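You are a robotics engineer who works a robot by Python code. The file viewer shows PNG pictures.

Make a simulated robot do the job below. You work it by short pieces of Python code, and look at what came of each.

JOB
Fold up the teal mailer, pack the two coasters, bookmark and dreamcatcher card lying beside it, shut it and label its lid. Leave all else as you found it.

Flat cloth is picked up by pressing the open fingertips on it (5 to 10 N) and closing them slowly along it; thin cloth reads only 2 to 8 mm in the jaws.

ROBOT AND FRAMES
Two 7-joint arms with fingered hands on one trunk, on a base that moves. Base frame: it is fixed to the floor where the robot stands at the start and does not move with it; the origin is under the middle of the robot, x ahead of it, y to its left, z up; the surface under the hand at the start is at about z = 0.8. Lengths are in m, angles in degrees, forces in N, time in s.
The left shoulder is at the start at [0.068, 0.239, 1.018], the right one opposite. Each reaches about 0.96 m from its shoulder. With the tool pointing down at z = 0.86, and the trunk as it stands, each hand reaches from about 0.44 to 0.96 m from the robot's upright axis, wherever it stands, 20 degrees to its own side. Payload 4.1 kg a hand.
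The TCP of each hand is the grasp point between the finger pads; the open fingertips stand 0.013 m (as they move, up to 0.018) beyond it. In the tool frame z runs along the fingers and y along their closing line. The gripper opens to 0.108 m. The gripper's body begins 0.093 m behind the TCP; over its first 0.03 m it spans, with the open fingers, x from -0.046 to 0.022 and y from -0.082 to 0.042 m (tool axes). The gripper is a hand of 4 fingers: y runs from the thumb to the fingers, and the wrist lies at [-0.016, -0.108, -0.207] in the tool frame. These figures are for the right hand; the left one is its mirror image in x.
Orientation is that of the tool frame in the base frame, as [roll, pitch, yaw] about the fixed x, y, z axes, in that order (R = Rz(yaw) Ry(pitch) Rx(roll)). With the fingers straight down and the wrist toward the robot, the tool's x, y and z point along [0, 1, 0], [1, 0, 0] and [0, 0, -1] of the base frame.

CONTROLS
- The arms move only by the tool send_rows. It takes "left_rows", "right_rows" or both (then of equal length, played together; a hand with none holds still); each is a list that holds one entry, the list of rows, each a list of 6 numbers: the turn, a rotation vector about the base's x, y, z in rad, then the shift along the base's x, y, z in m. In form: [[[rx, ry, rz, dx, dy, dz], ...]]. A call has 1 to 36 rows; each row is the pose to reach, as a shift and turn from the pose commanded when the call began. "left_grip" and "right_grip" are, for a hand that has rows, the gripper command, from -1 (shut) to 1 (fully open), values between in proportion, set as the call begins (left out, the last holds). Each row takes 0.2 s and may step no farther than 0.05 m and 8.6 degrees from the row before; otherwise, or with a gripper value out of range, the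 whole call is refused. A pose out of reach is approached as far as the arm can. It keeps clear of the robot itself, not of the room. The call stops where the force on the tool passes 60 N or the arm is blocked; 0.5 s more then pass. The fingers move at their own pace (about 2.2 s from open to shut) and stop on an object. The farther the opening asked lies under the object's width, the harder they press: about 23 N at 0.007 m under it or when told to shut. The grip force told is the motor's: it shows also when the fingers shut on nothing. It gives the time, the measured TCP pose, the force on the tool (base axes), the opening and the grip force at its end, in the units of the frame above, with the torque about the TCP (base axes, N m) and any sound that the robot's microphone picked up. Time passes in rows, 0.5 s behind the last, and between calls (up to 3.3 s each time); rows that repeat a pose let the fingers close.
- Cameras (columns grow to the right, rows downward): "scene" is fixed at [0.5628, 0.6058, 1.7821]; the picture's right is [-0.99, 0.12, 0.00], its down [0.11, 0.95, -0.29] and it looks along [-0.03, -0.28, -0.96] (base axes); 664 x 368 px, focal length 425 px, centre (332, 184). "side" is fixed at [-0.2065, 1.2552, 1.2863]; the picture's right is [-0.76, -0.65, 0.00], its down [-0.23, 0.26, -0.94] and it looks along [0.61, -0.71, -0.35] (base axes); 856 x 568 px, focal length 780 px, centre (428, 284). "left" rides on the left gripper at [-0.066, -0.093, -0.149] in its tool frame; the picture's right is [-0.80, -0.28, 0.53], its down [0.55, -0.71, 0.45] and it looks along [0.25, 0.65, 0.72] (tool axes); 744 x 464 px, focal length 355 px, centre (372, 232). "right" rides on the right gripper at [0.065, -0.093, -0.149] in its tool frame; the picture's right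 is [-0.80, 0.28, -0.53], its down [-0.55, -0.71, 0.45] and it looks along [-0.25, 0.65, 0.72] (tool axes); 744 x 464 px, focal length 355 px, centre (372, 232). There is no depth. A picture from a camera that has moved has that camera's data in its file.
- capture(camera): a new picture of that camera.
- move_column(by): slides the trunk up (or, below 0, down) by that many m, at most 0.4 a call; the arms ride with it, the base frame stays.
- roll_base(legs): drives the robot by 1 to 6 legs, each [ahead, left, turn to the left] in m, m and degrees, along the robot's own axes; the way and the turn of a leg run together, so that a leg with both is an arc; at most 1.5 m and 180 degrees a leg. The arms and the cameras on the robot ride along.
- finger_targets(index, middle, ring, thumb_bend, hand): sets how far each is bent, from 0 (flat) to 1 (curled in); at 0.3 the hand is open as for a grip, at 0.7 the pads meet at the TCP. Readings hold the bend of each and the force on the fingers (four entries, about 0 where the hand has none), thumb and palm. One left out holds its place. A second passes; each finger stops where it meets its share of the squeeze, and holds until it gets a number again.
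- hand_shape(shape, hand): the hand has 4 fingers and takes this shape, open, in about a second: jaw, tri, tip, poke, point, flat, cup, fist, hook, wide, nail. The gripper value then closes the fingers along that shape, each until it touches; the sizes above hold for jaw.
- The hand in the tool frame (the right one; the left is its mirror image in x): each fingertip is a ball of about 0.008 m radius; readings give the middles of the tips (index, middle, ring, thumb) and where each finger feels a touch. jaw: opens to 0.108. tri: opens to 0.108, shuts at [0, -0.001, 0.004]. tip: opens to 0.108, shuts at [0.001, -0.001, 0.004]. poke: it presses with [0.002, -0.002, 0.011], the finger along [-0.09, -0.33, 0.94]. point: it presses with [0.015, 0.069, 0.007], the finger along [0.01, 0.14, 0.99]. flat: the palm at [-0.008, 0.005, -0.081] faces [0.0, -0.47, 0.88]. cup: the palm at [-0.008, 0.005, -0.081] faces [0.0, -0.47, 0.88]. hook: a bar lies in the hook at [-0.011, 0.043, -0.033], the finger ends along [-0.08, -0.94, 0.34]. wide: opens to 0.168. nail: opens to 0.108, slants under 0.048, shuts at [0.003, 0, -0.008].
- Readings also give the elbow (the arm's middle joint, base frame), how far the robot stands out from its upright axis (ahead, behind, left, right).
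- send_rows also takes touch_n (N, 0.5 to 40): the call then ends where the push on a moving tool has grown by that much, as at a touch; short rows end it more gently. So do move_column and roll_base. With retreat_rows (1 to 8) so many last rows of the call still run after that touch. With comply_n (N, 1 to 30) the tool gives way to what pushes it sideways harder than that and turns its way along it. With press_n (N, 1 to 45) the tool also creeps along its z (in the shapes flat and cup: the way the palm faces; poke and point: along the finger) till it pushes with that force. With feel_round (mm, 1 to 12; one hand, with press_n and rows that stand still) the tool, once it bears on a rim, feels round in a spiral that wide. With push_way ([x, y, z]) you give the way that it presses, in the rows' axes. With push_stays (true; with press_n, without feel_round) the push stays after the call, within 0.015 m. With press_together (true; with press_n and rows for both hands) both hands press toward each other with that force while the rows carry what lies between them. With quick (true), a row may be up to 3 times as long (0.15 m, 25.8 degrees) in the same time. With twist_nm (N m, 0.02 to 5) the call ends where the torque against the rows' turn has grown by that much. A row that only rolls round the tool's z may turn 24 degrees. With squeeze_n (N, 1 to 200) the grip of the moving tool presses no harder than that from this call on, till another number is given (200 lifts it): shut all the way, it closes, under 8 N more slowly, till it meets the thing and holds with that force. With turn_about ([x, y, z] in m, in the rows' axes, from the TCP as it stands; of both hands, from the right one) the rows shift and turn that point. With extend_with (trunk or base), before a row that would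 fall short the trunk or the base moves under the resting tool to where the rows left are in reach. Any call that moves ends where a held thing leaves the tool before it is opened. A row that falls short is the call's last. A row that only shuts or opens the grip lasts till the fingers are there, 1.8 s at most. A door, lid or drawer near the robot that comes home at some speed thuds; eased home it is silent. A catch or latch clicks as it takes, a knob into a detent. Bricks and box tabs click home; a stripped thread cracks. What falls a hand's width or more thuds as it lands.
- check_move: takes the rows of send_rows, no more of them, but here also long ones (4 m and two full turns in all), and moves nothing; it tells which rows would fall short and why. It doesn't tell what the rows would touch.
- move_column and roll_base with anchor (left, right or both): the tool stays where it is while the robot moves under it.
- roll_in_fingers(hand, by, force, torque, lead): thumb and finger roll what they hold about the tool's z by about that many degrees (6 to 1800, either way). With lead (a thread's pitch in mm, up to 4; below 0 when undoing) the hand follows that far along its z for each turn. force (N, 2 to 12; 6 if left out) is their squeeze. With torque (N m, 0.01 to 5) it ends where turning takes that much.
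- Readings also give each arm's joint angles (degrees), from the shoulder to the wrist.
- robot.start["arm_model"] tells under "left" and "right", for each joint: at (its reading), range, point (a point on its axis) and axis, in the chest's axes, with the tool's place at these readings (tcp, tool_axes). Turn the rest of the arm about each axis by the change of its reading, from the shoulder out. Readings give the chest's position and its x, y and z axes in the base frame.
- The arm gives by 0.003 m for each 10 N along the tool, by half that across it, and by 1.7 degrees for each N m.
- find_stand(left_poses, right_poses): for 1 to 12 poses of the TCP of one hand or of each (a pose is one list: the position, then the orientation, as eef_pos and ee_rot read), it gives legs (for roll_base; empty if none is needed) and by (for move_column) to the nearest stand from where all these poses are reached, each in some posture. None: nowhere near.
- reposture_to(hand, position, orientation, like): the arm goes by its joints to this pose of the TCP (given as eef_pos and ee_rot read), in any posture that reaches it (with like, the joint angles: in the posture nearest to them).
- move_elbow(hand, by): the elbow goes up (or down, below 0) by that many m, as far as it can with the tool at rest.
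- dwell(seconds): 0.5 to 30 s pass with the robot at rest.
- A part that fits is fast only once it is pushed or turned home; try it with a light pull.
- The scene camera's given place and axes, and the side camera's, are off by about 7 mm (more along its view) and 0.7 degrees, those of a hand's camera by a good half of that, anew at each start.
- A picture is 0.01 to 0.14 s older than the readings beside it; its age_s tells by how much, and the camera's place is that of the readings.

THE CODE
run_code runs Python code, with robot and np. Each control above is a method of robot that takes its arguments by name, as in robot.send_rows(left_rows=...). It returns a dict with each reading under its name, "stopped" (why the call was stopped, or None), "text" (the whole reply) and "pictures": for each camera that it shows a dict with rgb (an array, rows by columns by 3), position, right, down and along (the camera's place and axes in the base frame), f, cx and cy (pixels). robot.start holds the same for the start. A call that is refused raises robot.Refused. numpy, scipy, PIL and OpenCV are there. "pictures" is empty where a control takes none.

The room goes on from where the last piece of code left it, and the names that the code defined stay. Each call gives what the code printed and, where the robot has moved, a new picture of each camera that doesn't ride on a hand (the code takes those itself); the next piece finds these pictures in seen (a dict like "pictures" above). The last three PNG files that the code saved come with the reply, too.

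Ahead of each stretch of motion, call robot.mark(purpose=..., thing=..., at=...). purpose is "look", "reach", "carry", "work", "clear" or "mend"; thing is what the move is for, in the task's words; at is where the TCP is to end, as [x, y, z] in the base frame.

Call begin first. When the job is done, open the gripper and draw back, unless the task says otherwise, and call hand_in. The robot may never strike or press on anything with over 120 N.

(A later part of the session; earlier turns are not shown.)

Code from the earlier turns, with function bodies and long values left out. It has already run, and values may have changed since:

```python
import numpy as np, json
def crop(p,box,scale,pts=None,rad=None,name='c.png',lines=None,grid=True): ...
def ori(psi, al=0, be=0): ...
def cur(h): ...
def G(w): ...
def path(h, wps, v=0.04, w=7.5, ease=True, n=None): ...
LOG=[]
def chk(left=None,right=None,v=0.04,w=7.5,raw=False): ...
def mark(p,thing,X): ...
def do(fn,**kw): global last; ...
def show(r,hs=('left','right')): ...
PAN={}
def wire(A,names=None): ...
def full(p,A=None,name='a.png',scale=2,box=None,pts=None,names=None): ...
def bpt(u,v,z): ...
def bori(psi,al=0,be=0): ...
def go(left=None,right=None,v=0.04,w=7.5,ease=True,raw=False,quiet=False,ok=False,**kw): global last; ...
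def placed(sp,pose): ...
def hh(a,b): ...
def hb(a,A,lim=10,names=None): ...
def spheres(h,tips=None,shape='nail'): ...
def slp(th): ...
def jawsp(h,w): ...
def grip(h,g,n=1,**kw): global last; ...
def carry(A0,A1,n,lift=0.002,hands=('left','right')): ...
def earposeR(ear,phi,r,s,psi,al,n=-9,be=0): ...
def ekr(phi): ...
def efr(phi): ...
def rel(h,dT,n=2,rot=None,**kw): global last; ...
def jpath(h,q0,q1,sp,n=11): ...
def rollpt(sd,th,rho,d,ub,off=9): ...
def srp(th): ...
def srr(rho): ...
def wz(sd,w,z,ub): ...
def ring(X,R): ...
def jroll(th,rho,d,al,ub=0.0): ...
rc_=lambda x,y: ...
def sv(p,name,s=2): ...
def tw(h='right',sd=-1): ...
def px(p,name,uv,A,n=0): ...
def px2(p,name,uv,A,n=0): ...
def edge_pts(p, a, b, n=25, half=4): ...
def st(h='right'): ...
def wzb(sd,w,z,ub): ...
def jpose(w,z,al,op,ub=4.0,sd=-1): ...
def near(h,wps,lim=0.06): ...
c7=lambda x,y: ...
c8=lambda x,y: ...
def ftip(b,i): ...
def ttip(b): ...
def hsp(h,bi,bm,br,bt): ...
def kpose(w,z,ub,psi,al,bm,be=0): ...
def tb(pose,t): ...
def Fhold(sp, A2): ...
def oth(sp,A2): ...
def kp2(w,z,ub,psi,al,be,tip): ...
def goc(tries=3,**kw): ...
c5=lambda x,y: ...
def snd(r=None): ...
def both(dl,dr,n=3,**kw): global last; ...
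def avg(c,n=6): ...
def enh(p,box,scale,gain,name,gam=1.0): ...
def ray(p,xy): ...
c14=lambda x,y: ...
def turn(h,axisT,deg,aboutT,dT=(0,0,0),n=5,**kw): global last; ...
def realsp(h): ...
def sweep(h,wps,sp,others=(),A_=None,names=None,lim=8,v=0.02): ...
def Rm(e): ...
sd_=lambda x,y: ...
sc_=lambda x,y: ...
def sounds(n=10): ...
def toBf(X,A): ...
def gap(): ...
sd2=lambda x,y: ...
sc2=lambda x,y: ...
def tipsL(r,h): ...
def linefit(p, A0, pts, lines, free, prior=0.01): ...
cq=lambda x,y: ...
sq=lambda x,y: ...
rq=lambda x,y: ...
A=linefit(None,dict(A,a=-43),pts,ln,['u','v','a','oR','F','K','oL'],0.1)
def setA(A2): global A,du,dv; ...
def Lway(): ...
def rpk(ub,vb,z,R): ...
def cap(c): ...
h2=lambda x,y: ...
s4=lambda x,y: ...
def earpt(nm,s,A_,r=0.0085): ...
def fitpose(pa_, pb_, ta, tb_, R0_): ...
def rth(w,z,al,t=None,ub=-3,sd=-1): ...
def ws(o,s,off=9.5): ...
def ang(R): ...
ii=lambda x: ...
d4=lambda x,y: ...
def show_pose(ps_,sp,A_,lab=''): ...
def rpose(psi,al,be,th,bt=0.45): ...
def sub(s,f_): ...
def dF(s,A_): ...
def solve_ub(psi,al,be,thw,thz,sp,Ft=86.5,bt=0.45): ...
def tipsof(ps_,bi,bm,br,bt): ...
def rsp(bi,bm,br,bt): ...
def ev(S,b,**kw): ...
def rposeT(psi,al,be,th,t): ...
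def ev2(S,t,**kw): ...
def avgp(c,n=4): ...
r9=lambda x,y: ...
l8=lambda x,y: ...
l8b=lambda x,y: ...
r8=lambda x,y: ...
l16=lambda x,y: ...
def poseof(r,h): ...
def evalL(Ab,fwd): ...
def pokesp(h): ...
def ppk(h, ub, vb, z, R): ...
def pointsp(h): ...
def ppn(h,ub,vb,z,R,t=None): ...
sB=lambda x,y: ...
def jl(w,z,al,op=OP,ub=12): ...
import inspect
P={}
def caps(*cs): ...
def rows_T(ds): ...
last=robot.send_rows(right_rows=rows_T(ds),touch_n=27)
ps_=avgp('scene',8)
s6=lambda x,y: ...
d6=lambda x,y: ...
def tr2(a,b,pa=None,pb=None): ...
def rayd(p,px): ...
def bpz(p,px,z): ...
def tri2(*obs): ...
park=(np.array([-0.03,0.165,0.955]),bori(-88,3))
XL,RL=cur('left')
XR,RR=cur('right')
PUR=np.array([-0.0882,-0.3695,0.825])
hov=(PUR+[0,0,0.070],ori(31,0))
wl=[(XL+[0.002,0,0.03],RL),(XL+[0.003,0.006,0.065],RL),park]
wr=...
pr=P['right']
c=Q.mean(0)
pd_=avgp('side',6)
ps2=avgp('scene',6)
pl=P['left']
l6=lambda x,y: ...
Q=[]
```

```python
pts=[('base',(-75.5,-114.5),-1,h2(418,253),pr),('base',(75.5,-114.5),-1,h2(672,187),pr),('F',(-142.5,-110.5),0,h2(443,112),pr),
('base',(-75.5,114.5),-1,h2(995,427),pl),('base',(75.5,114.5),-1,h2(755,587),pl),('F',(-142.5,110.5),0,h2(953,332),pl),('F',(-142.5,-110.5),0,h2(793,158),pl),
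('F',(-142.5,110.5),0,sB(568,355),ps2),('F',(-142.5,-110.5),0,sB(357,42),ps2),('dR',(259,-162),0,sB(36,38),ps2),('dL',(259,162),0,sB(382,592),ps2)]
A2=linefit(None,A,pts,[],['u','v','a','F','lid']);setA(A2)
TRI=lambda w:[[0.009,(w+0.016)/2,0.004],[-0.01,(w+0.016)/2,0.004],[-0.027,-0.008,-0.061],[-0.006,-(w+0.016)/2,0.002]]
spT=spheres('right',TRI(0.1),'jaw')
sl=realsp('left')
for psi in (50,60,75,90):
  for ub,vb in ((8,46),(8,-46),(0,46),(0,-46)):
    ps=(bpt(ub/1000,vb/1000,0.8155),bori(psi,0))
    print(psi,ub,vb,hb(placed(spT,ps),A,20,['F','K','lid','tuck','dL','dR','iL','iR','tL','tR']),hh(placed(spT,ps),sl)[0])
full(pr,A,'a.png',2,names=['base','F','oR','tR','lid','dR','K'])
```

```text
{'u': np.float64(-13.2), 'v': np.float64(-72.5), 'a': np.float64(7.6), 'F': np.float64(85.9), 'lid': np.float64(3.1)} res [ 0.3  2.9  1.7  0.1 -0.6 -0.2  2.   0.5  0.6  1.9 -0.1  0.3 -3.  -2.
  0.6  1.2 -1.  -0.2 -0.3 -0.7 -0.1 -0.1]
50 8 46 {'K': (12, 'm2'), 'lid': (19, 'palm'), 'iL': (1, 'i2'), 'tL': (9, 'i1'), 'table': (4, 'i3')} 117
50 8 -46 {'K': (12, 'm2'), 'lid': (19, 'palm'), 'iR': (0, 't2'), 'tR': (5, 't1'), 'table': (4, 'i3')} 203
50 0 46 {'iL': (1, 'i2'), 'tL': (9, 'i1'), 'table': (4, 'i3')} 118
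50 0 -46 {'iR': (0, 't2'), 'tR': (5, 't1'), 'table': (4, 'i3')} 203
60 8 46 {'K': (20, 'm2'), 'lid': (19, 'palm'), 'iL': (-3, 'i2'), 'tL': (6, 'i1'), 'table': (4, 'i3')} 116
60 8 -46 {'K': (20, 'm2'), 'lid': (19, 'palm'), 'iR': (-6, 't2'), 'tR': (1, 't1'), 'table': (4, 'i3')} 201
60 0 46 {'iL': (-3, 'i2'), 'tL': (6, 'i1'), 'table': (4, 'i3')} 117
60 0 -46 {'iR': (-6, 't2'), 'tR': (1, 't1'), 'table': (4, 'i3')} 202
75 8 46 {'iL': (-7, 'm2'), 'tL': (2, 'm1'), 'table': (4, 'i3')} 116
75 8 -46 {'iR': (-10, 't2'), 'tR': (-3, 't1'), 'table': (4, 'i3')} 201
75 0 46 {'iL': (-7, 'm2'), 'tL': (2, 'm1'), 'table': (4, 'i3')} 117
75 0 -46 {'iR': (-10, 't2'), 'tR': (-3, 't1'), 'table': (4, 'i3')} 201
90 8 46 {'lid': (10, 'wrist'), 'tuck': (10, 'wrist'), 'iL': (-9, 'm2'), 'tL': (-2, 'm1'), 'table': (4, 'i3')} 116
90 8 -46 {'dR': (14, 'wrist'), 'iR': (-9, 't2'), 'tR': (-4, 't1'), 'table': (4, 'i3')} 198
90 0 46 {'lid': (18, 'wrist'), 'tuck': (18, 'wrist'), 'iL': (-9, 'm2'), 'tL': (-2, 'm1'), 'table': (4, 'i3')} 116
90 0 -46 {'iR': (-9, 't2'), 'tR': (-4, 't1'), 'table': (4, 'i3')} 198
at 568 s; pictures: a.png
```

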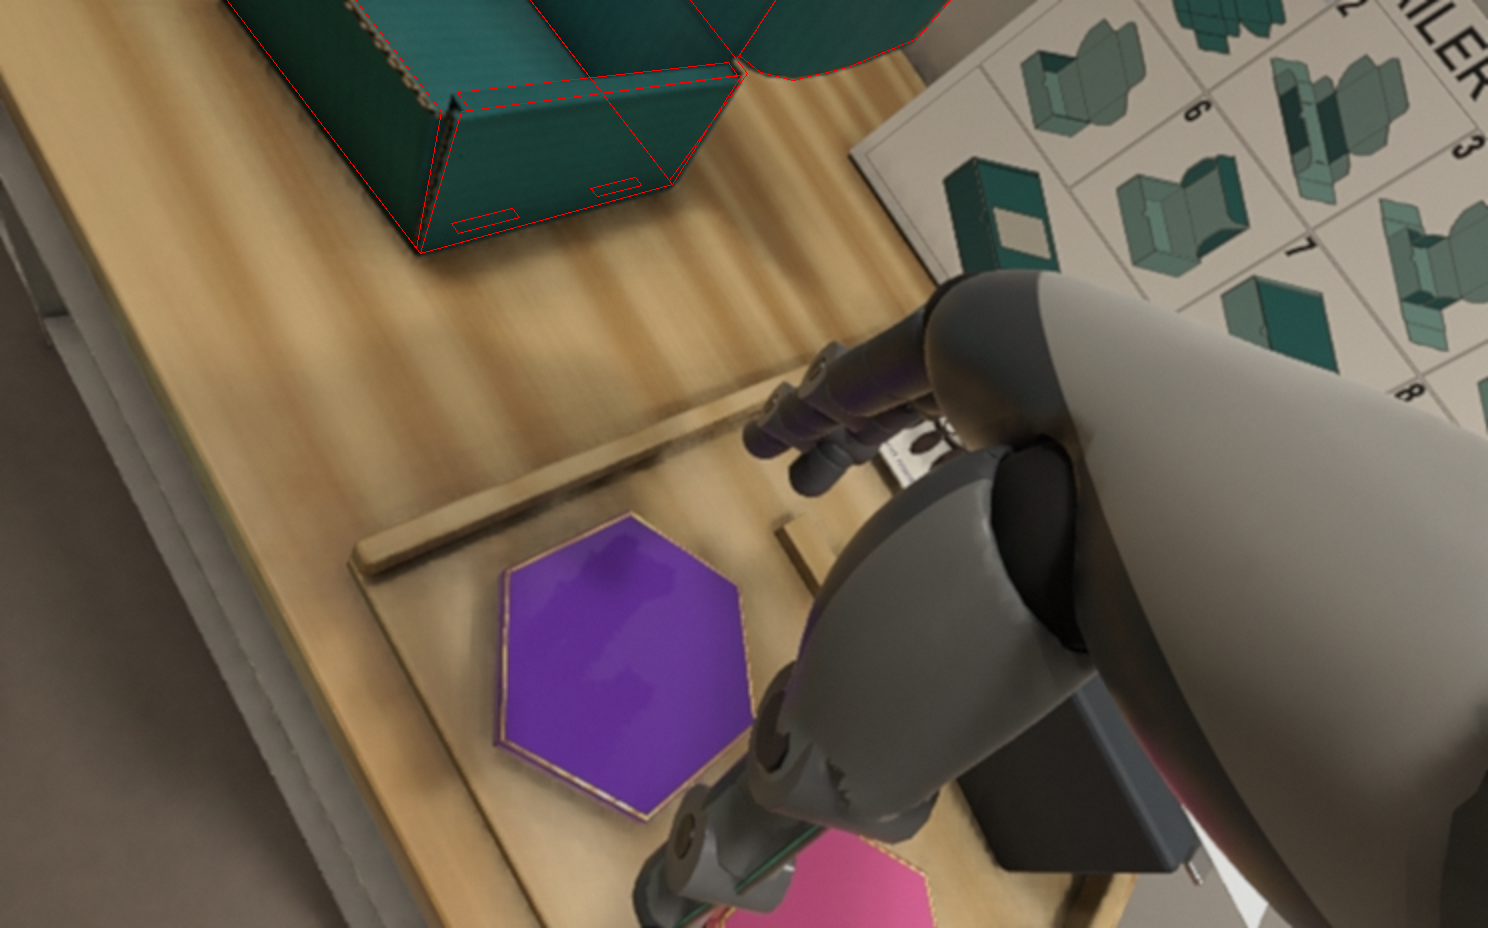

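```python
PUR=np.array([-0.0882,-0.3680,0.8246]);PNK=np.array([-0.0840,-0.4905,0.8248])
Rg=ori(30.5,1.0)
pg=(PUR+[0,0,0.0003]-Rg@np.array([-0.002,0,0]),Rg)
mark('reach','purple coaster',pg[0])
goc(right=[(pg[0]+[0,0,0.025],Rg),pg],v=0.025,right_grip=1)
print(last['right_fingertips'],[(cur('right')[0]+cur('right')[1]@np.array(t)).round(4) for t in last['right_fingertips']])
caps('right','side')
sv(P['right'],'a.png');enh(P['side'],(490,200,630,310),8,0.9,'b.png')
```

```text
t 569.0 stopped: None
  left T [-28.1 165.4 956.4] rot [176.8, 0.2, 22.8] F [ 0.4 -0.4  1.2] w 0.0443 ff [0.2, 0.1, 0.0, 0.0, 0.1, 0.0] q [106.3, 57.1, -144.6, 108.7, 27.3, 21.3, 49.2]
  right T [ -88.6 -364.6  825.9] rot [179.0, 0.3, 137.2] F [ 0.8 -0.   0.1] w 0.1046 ff [0.1, 0.0, 0.1, 0.1, 0.0, 0.0] q [3.1, 65.5, -29.6, 120.8, 45.4, -45.1, 15.4]
[[0.0093, 0.0613, 0.0043], [-0.0096, 0.0621, 0.0035], [-0.0271, -0.0075, -0.0595], [-0.0082, -0.0612, 0.0023]] [array([-0.0403, -0.3256,  0.8226]), array([-0.0301, -0.3415,  0.8235]), array([-0.0824, -0.392 ,  0.8854]), array([-0.1372, -0.4026,  0.8226])]
at 569 s; pictures: scene, side, a.png, b.png
```

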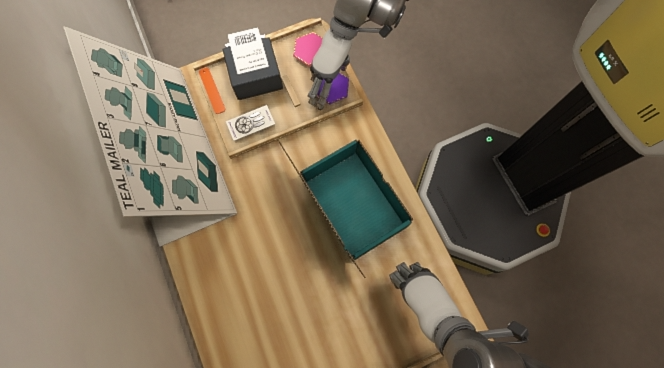

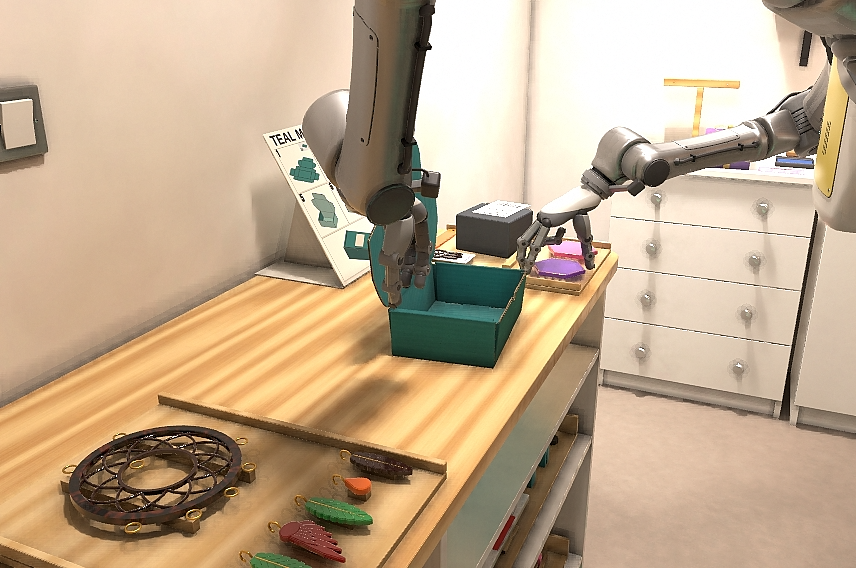

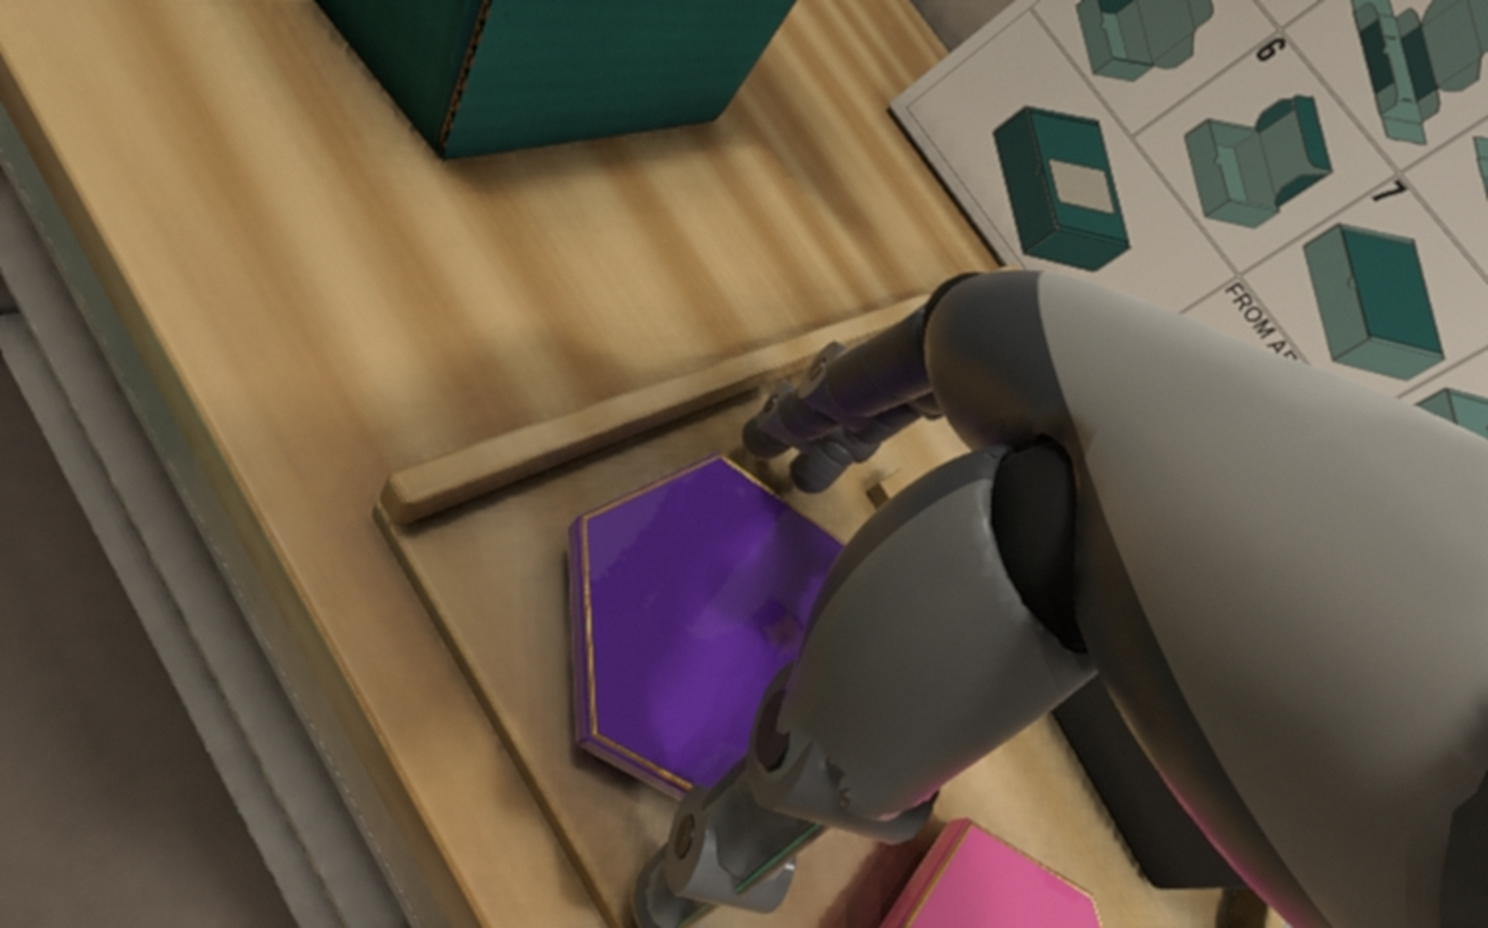

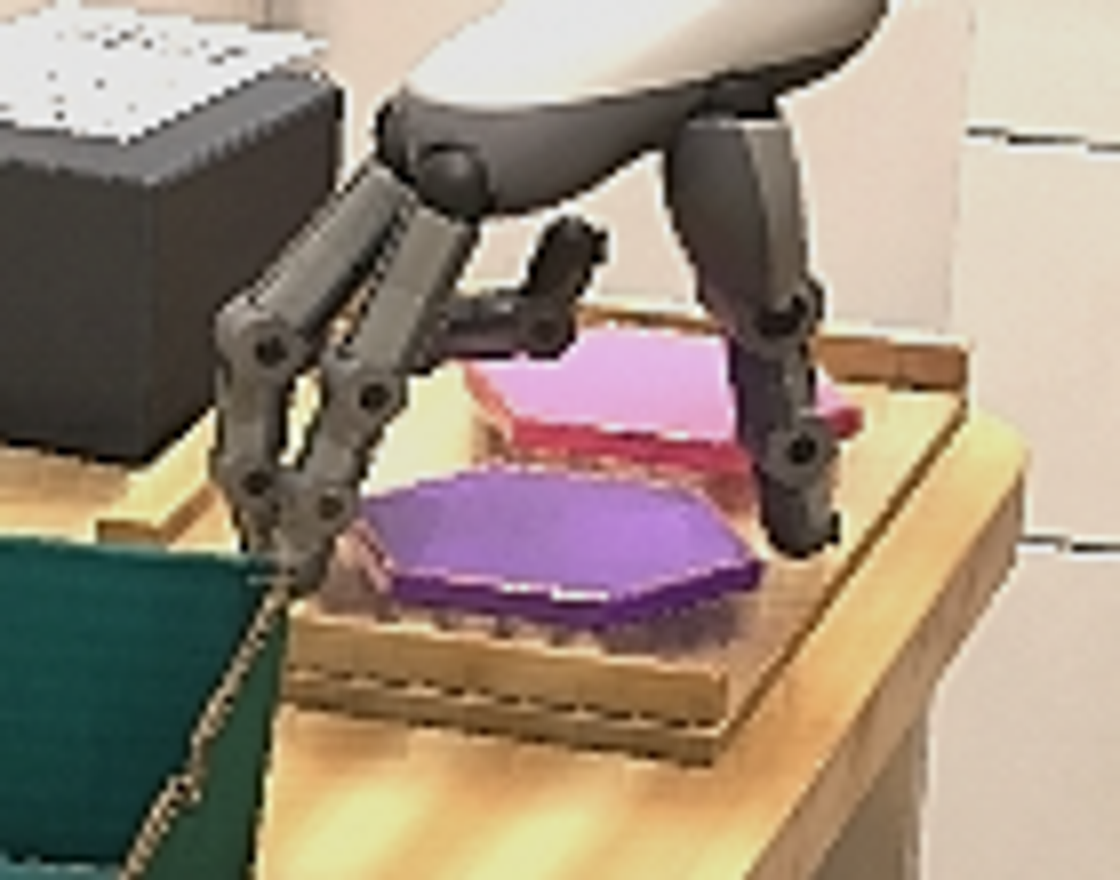

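```python
ds=[(-0.0003,-0.0015,-0.002)]*5
last=robot.send_rows(right_rows=rows_T(ds),right_grip=-1,squeeze_n=12);LOG.append(last);show(last)
print(last['right_fingertips'],last['right_gripper_force'])
caps('right');sv(P['right'],'a.png')
```

```text
t 570.5 stopped: None
  left T [-28.1 165.4 956.5] rot [176.8, 0.2, 22.8] F [-0.2 -0.1  0.3] w 0.0443 ff [0.0, 0.1, 0.0, 0.0, 0.0, 0.0] q [106.3, 57.1, -144.6, 108.7, 27.3, 21.3, 49.2]
  right T [ -89.4 -367.8  824.2] rot [178.9, 0.4, 137.2] F [-0.2  0.5 -0.3] w 0.0853 ff [4.0, 3.7, 0.0, 0.0, 7.8, 0.0] q [2.8, 65.6, -29.5, 120.6, 45.4, -44.7, 15.2]
     touch T [[-55.3, -337.9, 820.6], [-46.7, -354.2, 821.1], None, [-124.1, -394.4, 820.3]]
[[0.0095, 0.0488, 0.0052], [-0.0093, 0.0491, 0.003], [-0.0276, -0.0081, -0.0615], [-0.0056, -0.0491, 0.0033]] 11.8
at 570 s; pictures: scene, side, a.png
```

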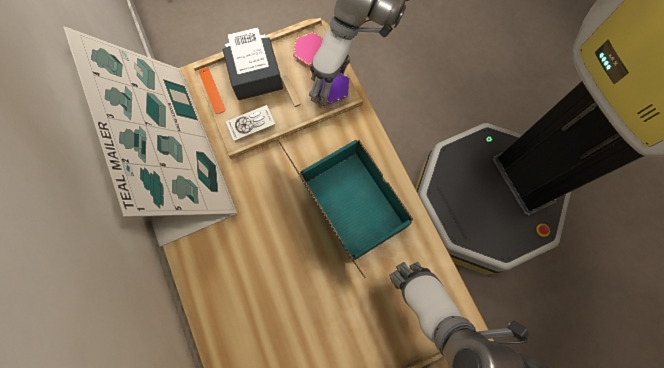

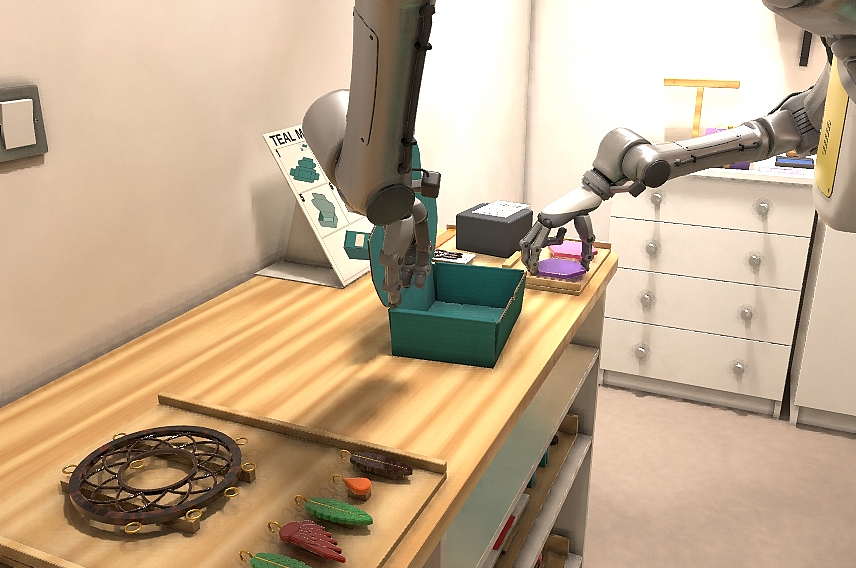

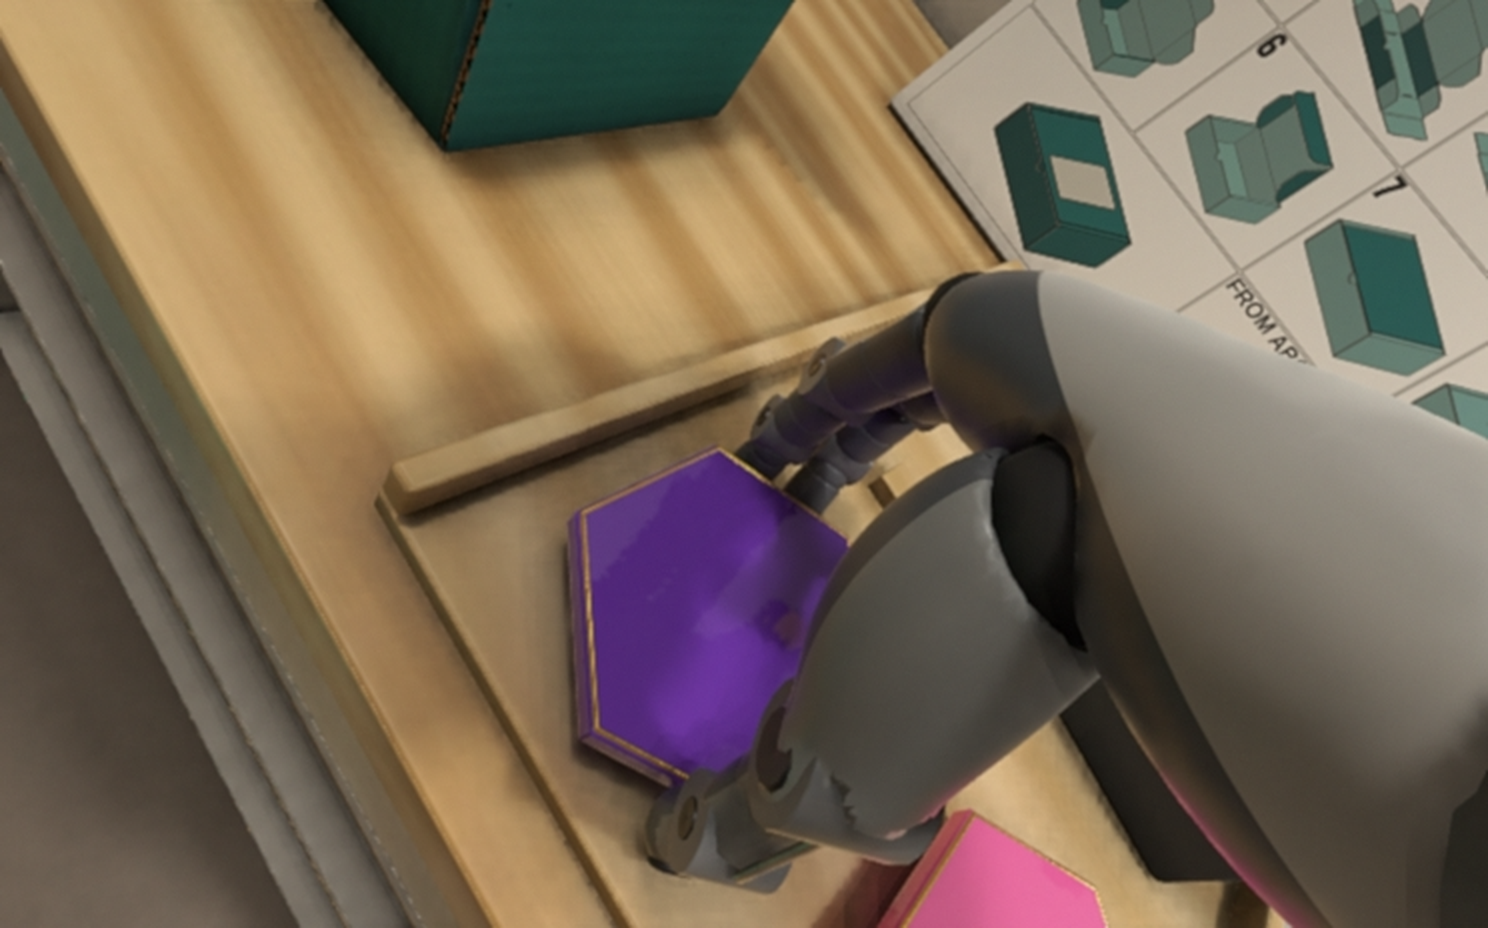

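```python
X,R=cur('right')
Rp=bori(60,1.0);pp_=bpt(0.001,0.002,0.824)
wr=[(X+[0,0,0.03],R),(X+[0.01,0.05,0.078],ori(38,1)),(np.array([-0.035,-0.16,0.912]),ori(58,1)),(pp_+[0,-0.006,0.062],Rp),(pp_+[0,0,0.03],Rp),(pp_,Rp)]
sweep('right',wr,spheres('right',np.array(last['right_fingertips']),'jaw'),[sl],lim=22,v=0.04)
chk(right=wr)
mark('carry','purple coaster',pp_-[0,0,0.007])
go(right=wr,v=0.035)
rel('right',(0,0,-0.012),n=4,touch_n=2.5)
caps('right','left');sv(P['right'],'a.png')
```

```text
[-89, -367, 861] [447] {}
[-84, -340, 892] [413] {}
[-77, -306, 904] [376] {}
[-67, -272, 908] [338] {}
[-57, -234, 910] [298] {}
[-45, -196, 912] [258] {}
[-35, -159, 912] [220] {}
[-23, -117, 906] [179] {}
[-13, -82, 892] [147] {}
[-13, -71, 863] [144] {}
[-13, -70, 824] [155] {'base': (10, 'i3'), 'table': (12, 'i3')}
rows [12]
every row is in reach
right fingertips at the last pose, as now bent (base frame): [[0.469, 0.431, 0.819], [0.487, 0.429, 0.82], [0.499, 0.369, 0.885], [0.474, 0.332, 0.819]]
t 574.5 stopped: None
  left T [-29.  165.3 956. ] rot [176.8, 0.0, 22.7] F [-0.1  1.1  0.5] w 0.0443 ff [0.0, 0.1, 0.0, 0.1, 0.0, 0.0] q [106.3, 57.3, -144.5, 109.0, 27.3, 21.2, 49.2]
  right T [-12.6 -70.3 822.5] rot [179.0, 0.0, 174.6] F [-1.4  0.2 -0.6] w 0.0836 ff [5.4, 5.2, 0.1, 0.0, 10.5, 0.0] q [37.9, 38.9, -53.9, 106.5, 56.9, -56.2, -6.2]
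     touch T [[-5.6, -25.5, 818.7], [13.7, -33.9, 819.7], None, [-22.5, -112.5, 818.9]]
t 575.9 stopped: stopped in row 4 (right hand): the force on the tool changed by as much as was asked; the commanded pose now lies on the row's line, as far along as the tool got
  left T [-29.  165.3 955.9] rot [176.8, 0.0, 22.7] F [-0.6 -0.5 -0.1] w 0.0443 ff [0.0, 0.0, 0.0, 0.0, 0.0, 0.1] q [106.3, 57.3, -144.5, 108.9, 27.3, 21.2, 49.2]
  right T [-11.6 -69.7 815.5] rot [179.1, 0.0, 174.6] F [-0.3 -0.3  0.2] w 0.084 ff [5.7, 5.0, 0.0, 0.0, 11.4, 0.0] q [37.5, 38.4, -54.2, 105.8, 56.5, -55.7, -6.5]
     touch T [[-5.0, -25.8, 811.9], [13.9, -32.7, 812.4], None, [-23.6, -111.6, 810.5]]
at 576 s; pictures: scene, side, a.png
```

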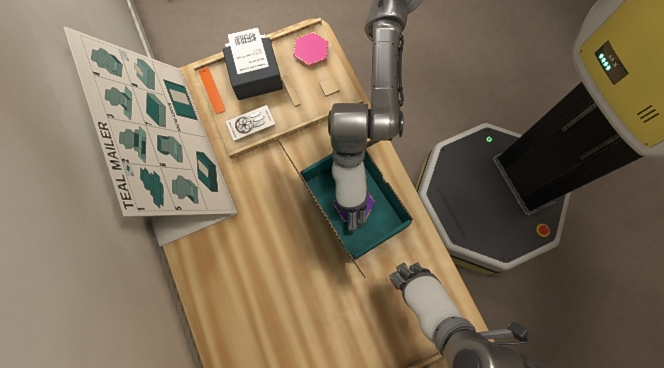

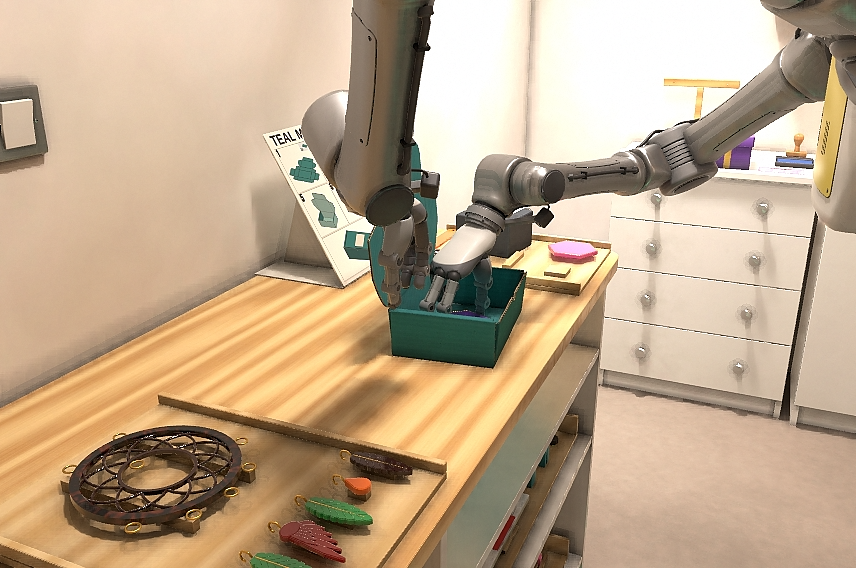

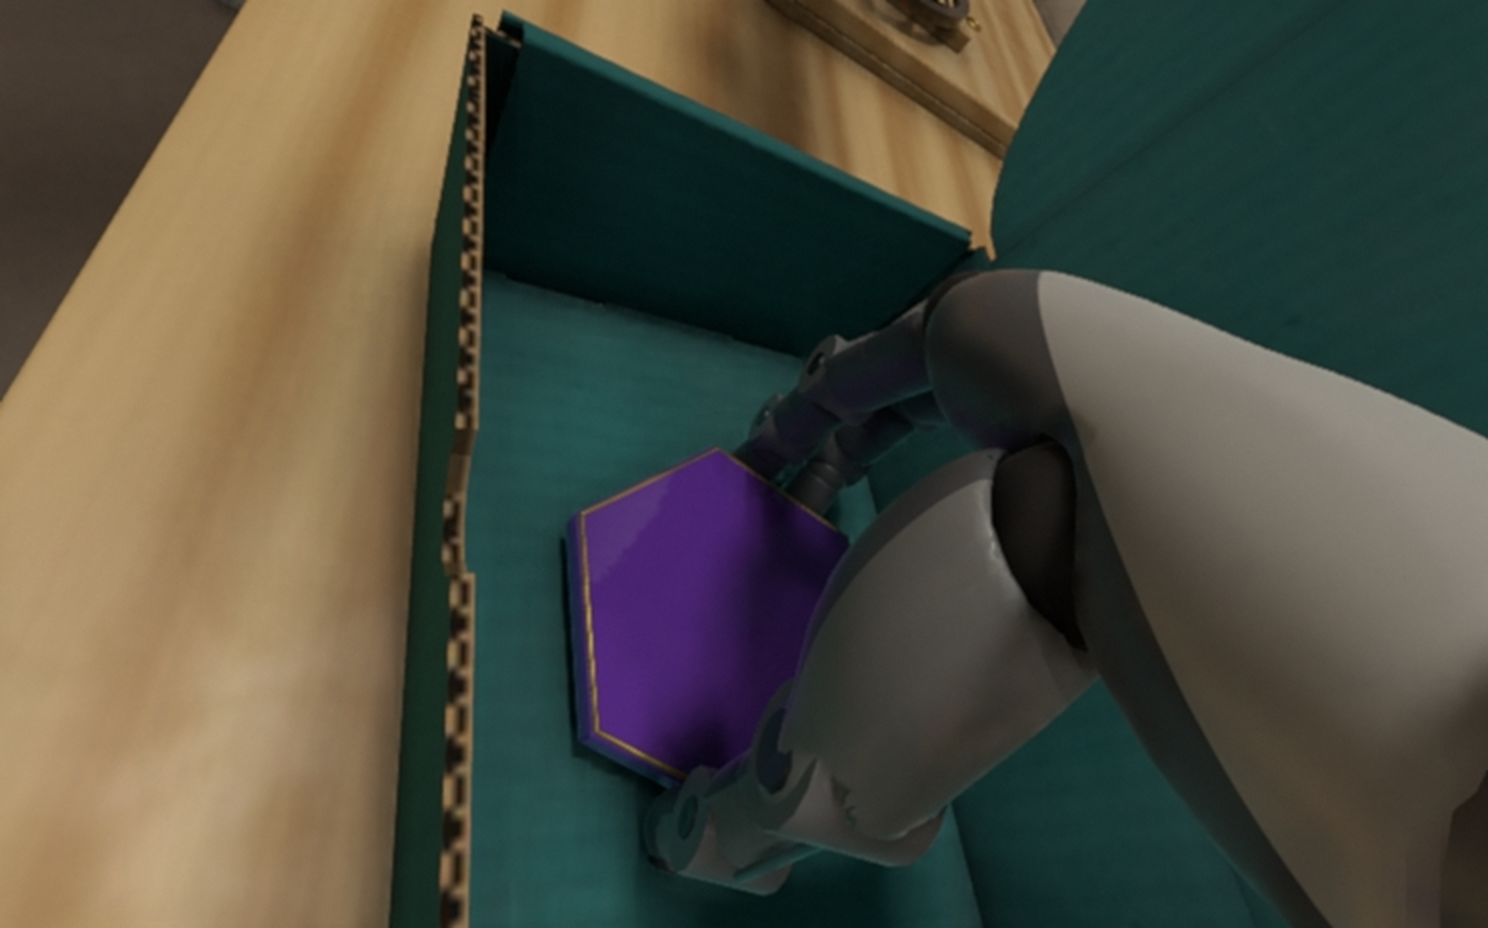

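```python
for a,b in [((585,500),(522,406)),((322,570),(218,354)),((566,415),(530,198)),((293,487),(217,152)),((505,197),(678,122)),((226,262),(378,78)),((312,415),(311,130)),((502,370),(519,166)),((436,134),(668,90)),((257,176),(468,60))]:
    print(tri2((ps_,s6(*a)),(pd_,d6(*b))))
def boxd(s,lo,hi):
    d=np.linalg.norm(np.maximum(np.maximum(np.array(lo)-s[0],s[0]-np.array(hi)),0),axis=1)-s[1];i=d.argmin();return round(d[i]*1000),s[2][i]
DISP=([0.020,-0.555,0.8],[0.145,-0.428,0.882])
Rg=ori(30.8,1.0);pg=(PNK+[0,0,-0.0005]-Rg@np.array([-0.002,0,0]),Rg)
print(boxd(placed(spheres('right',TRI(0.108),'jaw'),pg),*DISP))
print('far rail',bpz(ps_,s6(817,110),0.806),bpz(ps_,s6(520,218),0.806))
```

```text
(array([  26.7, -420.3,  810.8]), [[-0.2, 0.2], [0.4, -0.1]])
(array([ 139.9, -435.9,  809.6]), [[0.0, -0.1], [-0.1, 0.0]])
(array([  26.9, -420. ,  880.6]), [[-0.1, 0.1], [0.1, -0.0]])
(array([ 138.7, -433.3,  880.9]), [[-0.3, 0.4], [0.6, -0.2]])
(array([  10.2, -524. ,  881.8]), [[0.4, -0.5], [-0.7, 0.3]])
(array([ 124.7, -542.1,  881.4]), [[0.6, -0.7], [-1.0, 0.3]])
(array([ 118.3, -460.3,  883.3]), [[0.4, -0.5], [-0.7, 0.2]])
(array([  41.6, -449.3,  881.8]), [[0.3, -0.4], [-0.5, 0.2]])
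(array([  25.2, -563.2,  882.3]), [[0.4, -0.4], [-0.6, 0.2]])
(array([ 100.5, -572.6,  883.7]), [[0.2, -0.2], [-0.3, 0.1]])
(37, 'm2')
far rail [-0.14451542 -0.5626116   0.806     ] [-0.00120217 -0.56438171  0.806     ]
at 576 s; pictures: none, as the robot has not moved
```

```python
X,R=cur('right')
mark('clear','purple coaster',X+[0,0,0.06])
last=robot.send_rows(right_rows=rows_T([(0,0,0.0012),(0,0,0.002)]),right_grip=G(0.104));LOG.append(last);show(last)
X,R=cur('right')
wr=[(X+[0,0,0.03],R),(X+[0,-0.008,0.068],R),(np.array([-0.04,-0.17,0.912]),ori(56,1)),(np.array([-0.078,-0.42,0.89]),ori(34,1)),(pg[0]+[0,0,0.03],Rg),pg]
sweep('right',wr,spheres('right',TRI(0.108),'jaw'),[sl],lim=15,v=0.04)
print([boxd(placed(spheres('right',TRI(0.108),'jaw'),p_),[0.015,-0.555,0.8],[0.145,-0.42,0.883])[0] for p_ in path('right',wr)])
chk(right=wr)
mark('reach','pink coaster',pg[0])
goc(right=wr,v=0.038,right_grip=1)
print([(cur('right')[0]+cur('right')[1]@np.array(t)).round(4) for t in last['right_fingertips']])
caps('right','left');sv(P['right'],'a.png');sv(P['left'],'b.png')
```

```text
t 576.8 stopped: None
  left T [-29.1 165.3 956.1] rot [176.8, 0.0, 22.7] F [-0.3 -0.1 -0.2] w 0.0443 ff [0.0, 0.0, 0.0, 0.0, 0.0, 0.0] q [106.3, 57.3, -144.5, 109.0, 27.3, 21.2, 49.2]
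  right T [-12.4 -70.3 816.1] rot [179.0, 0.0, 174.6] F [ 0.1 -0.1  0.1] w 0.0917 ff [0.0, 0.1, 0.0, 0.0, 0.0, 0.0] q [37.6, 38.6, -54.1, 105.8, 56.7, -55.6, -6.7]
[-12, -71, 854] [147] {}
[-13, -81, 887] [148] {}
[-22, -111, 902] [173] {}
[-35, -153, 911] [213] {}
[-44, -190, 912] [251] {}
[-51, -227, 911] [289] {}
[-57, -265, 909] [328] {}
[-63, -303, 906] [368] {}
[-68, -341, 902] [409] {}
[-73, -379, 897] [448] {}
[-77, -415, 891] [487] {}
[-82, -456, 880] [531] {}
[-85, -487, 859] [567] {}
[-85, -489, 824] [574] {'table': (14, 't3')}
[236, 256, 257, 231, 201, 175, 152, 128, 101, 77, 45, 30, 32, 32, 32]
rows [15]
every row is in reach
right fingertips at the last pose, as now bent (base frame): [[0.555, 0.007, 0.822], [0.569, -0.005, 0.823], [0.541, -0.064, 0.894], [0.492, -0.087, 0.821]]
t 580.7 stopped: None
  left T [-29.7 165.2 956.7] rot [176.9, 0.0, 22.7] F [-0.7  0.  -0.9] w 0.0443 ff [0.1, 0.1, 0.0, 0.0, 0.0, 0.0] q [106.2, 57.2, -144.6, 108.8, 27.3, 21.3, 49.2]
  right T [ -85.6 -489.5  826.2] rot [178.8, -0.2, 137.7] F [ 0.6 -0.5  0.4] w 0.1065 ff [0.1, 0.0, 0.0, 0.1, 0.1, 0.1] q [2.3, 78.3, -28.5, 108.8, 74.9, -31.7, -8.1]
[array([-0.0407, -0.4524,  0.8227]), array([-0.0284, -0.4661,  0.8243]), array([-0.0799, -0.5178,  0.8858]), array([-0.1341, -0.5271,  0.8223])]
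at 581 s; pictures: scene, side, a.png, b.png
```

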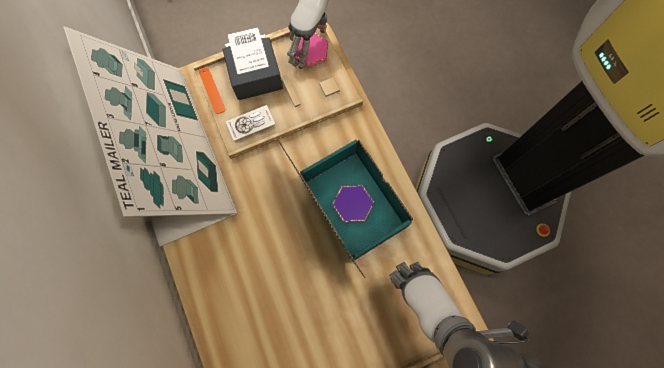

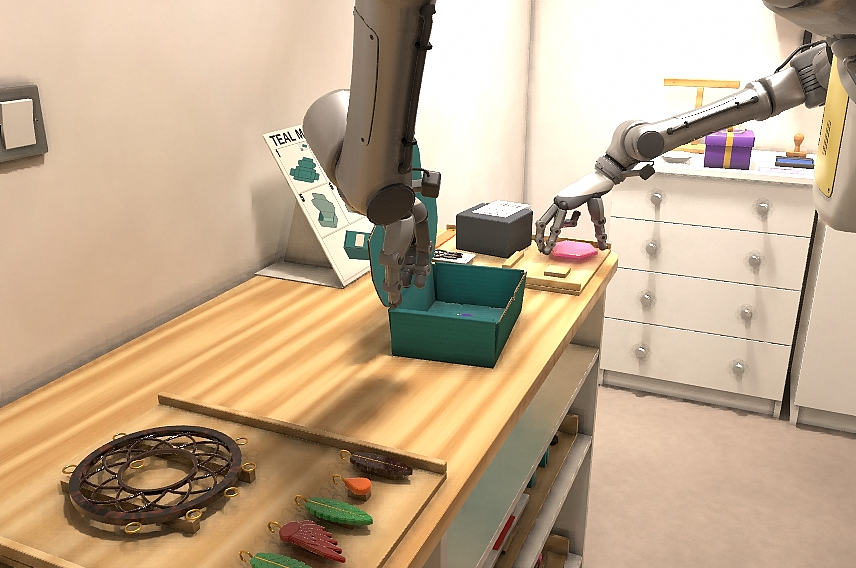

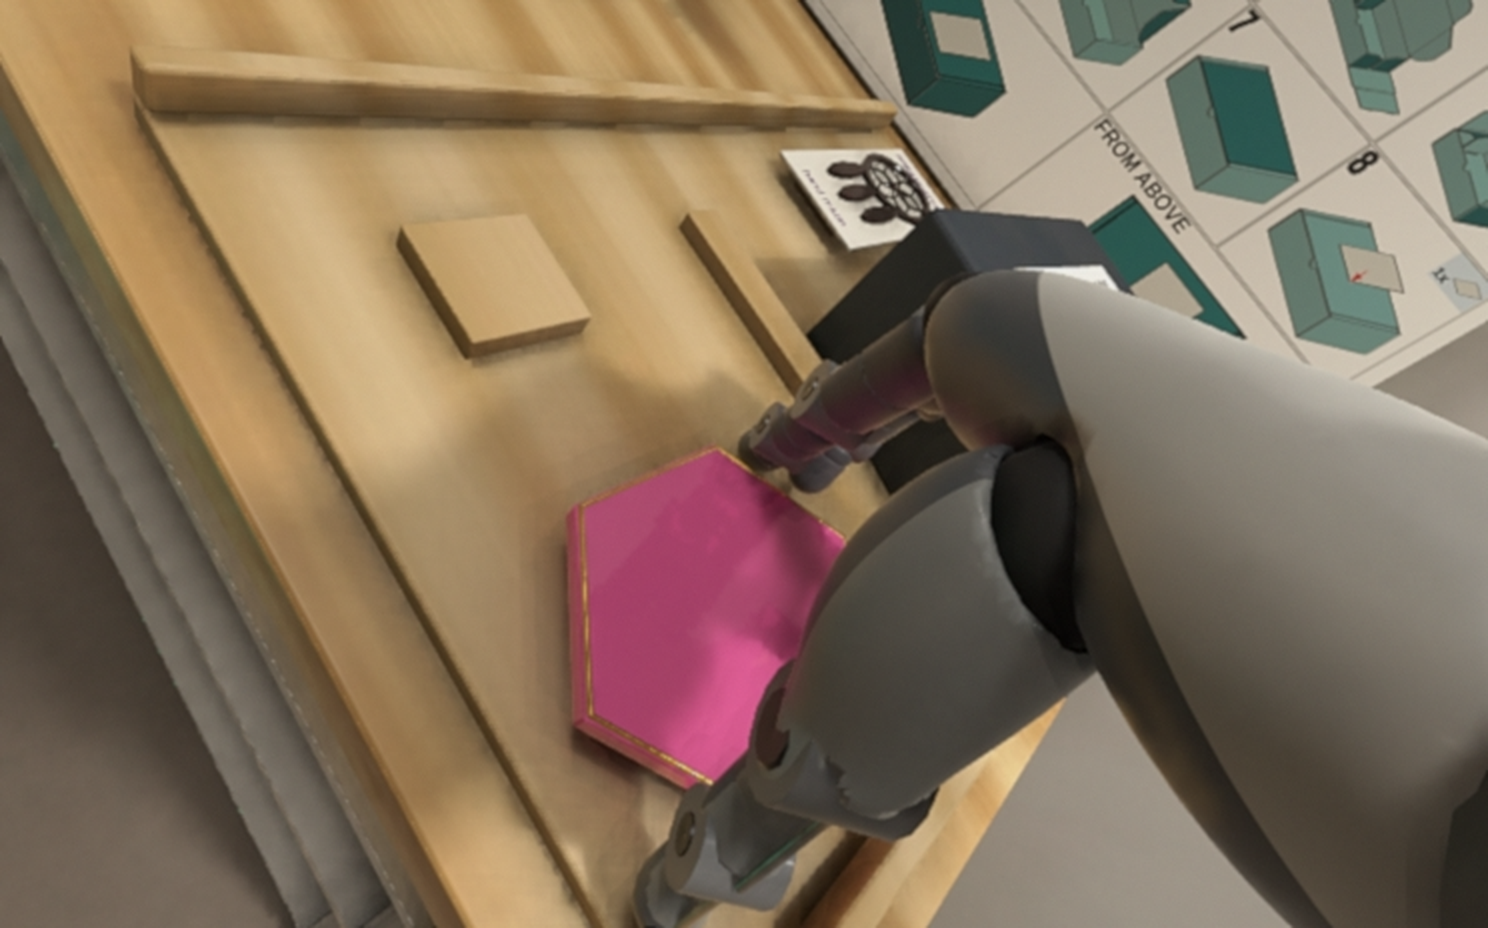

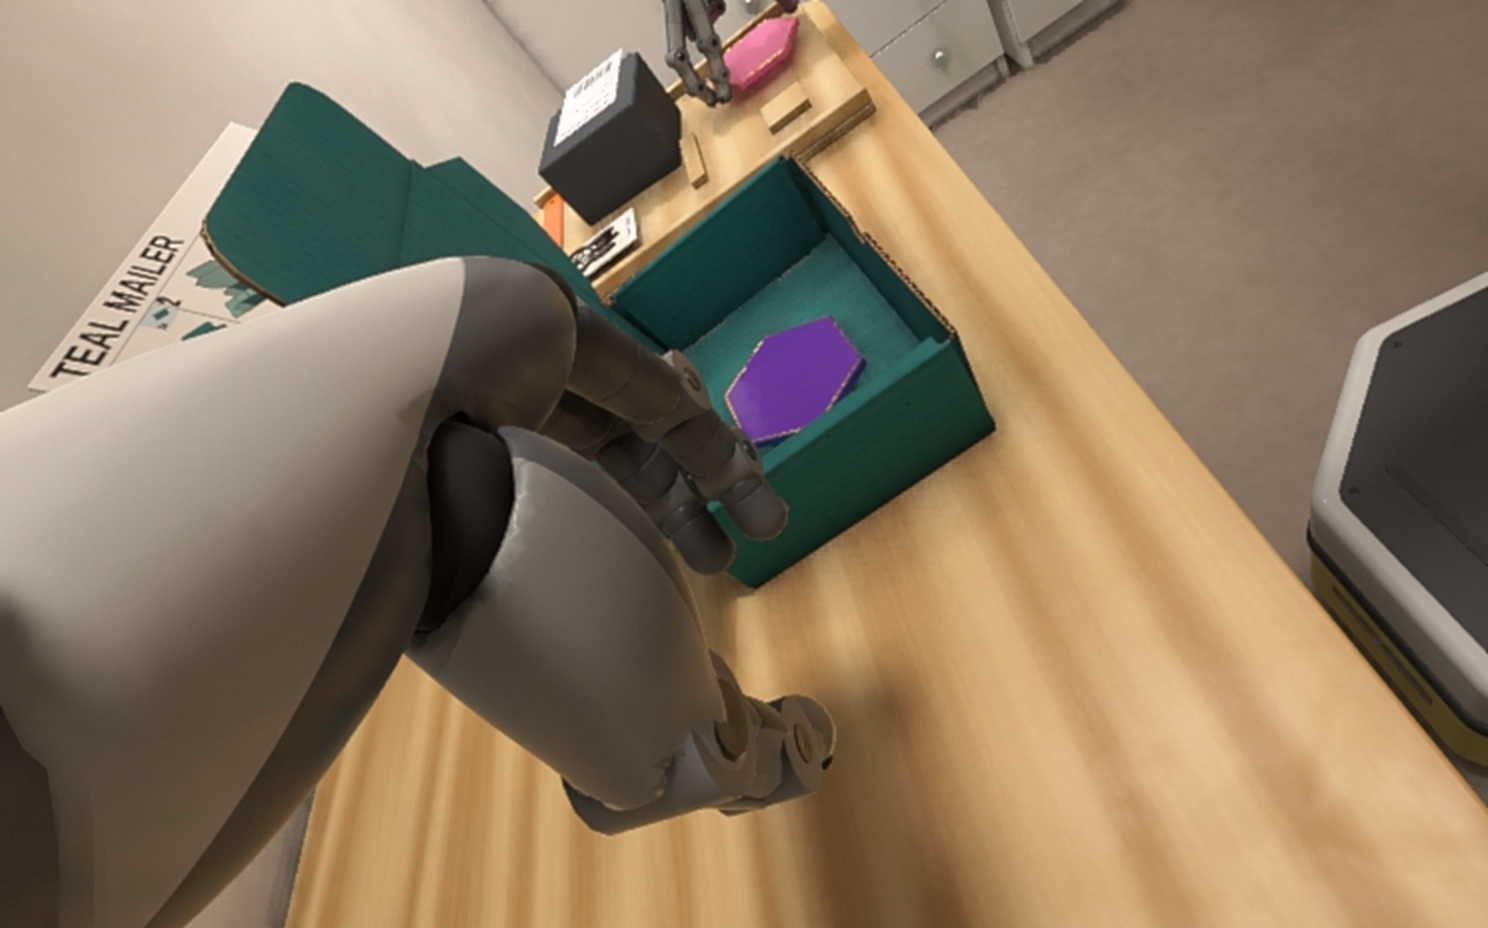

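```python
ds=[(0.0003,0.0,-0.0018)]*5
last=robot.send_rows(right_rows=rows_T(ds),right_grip=-1,squeeze_n=12);LOG.append(last);show(last)
print(last['right_fingertips'],last['right_gripper_force'])
caps('right','scene');sv(P['right'],'a.png')
enh(avgp('scene',4),(310,165,400,245),10,1.0,'b.png')
```

```text
t 583.0 stopped: None
  left T [-29.5 165.2 956.6] rot [176.9, 0.0, 22.7] F [-0.1  0.4 -0.2] w 0.0443 ff [0.0, 0.0, 0.1, 0.0, 0.0, 0.0] q [106.3, 57.2, -144.6, 108.7, 27.3, 21.3, 49.2]
  right T [ -84.9 -488.6  825.3] rot [178.8, -0.1, 137.8] F [-0.4  0.3 -0.4] w 0.0855 ff [4.4, 5.6, 0.1, 0.0, 9.9, 0.1] q [2.5, 78.0, -28.7, 108.7, 74.4, -31.7, -8.0]
     touch T [[-52.7, -458.3, 822.5], [-42.1, -474.6, 821.8], None, [-118.9, -515.9, 820.9]]
[[0.0083, 0.0493, 0.0037], [-0.0091, 0.0486, 0.0037], [-0.0265, -0.0064, -0.0699], [-0.006, -0.0488, 0.0026]] 12.2
at 583 s; pictures: scene, side, a.png, b.png
```

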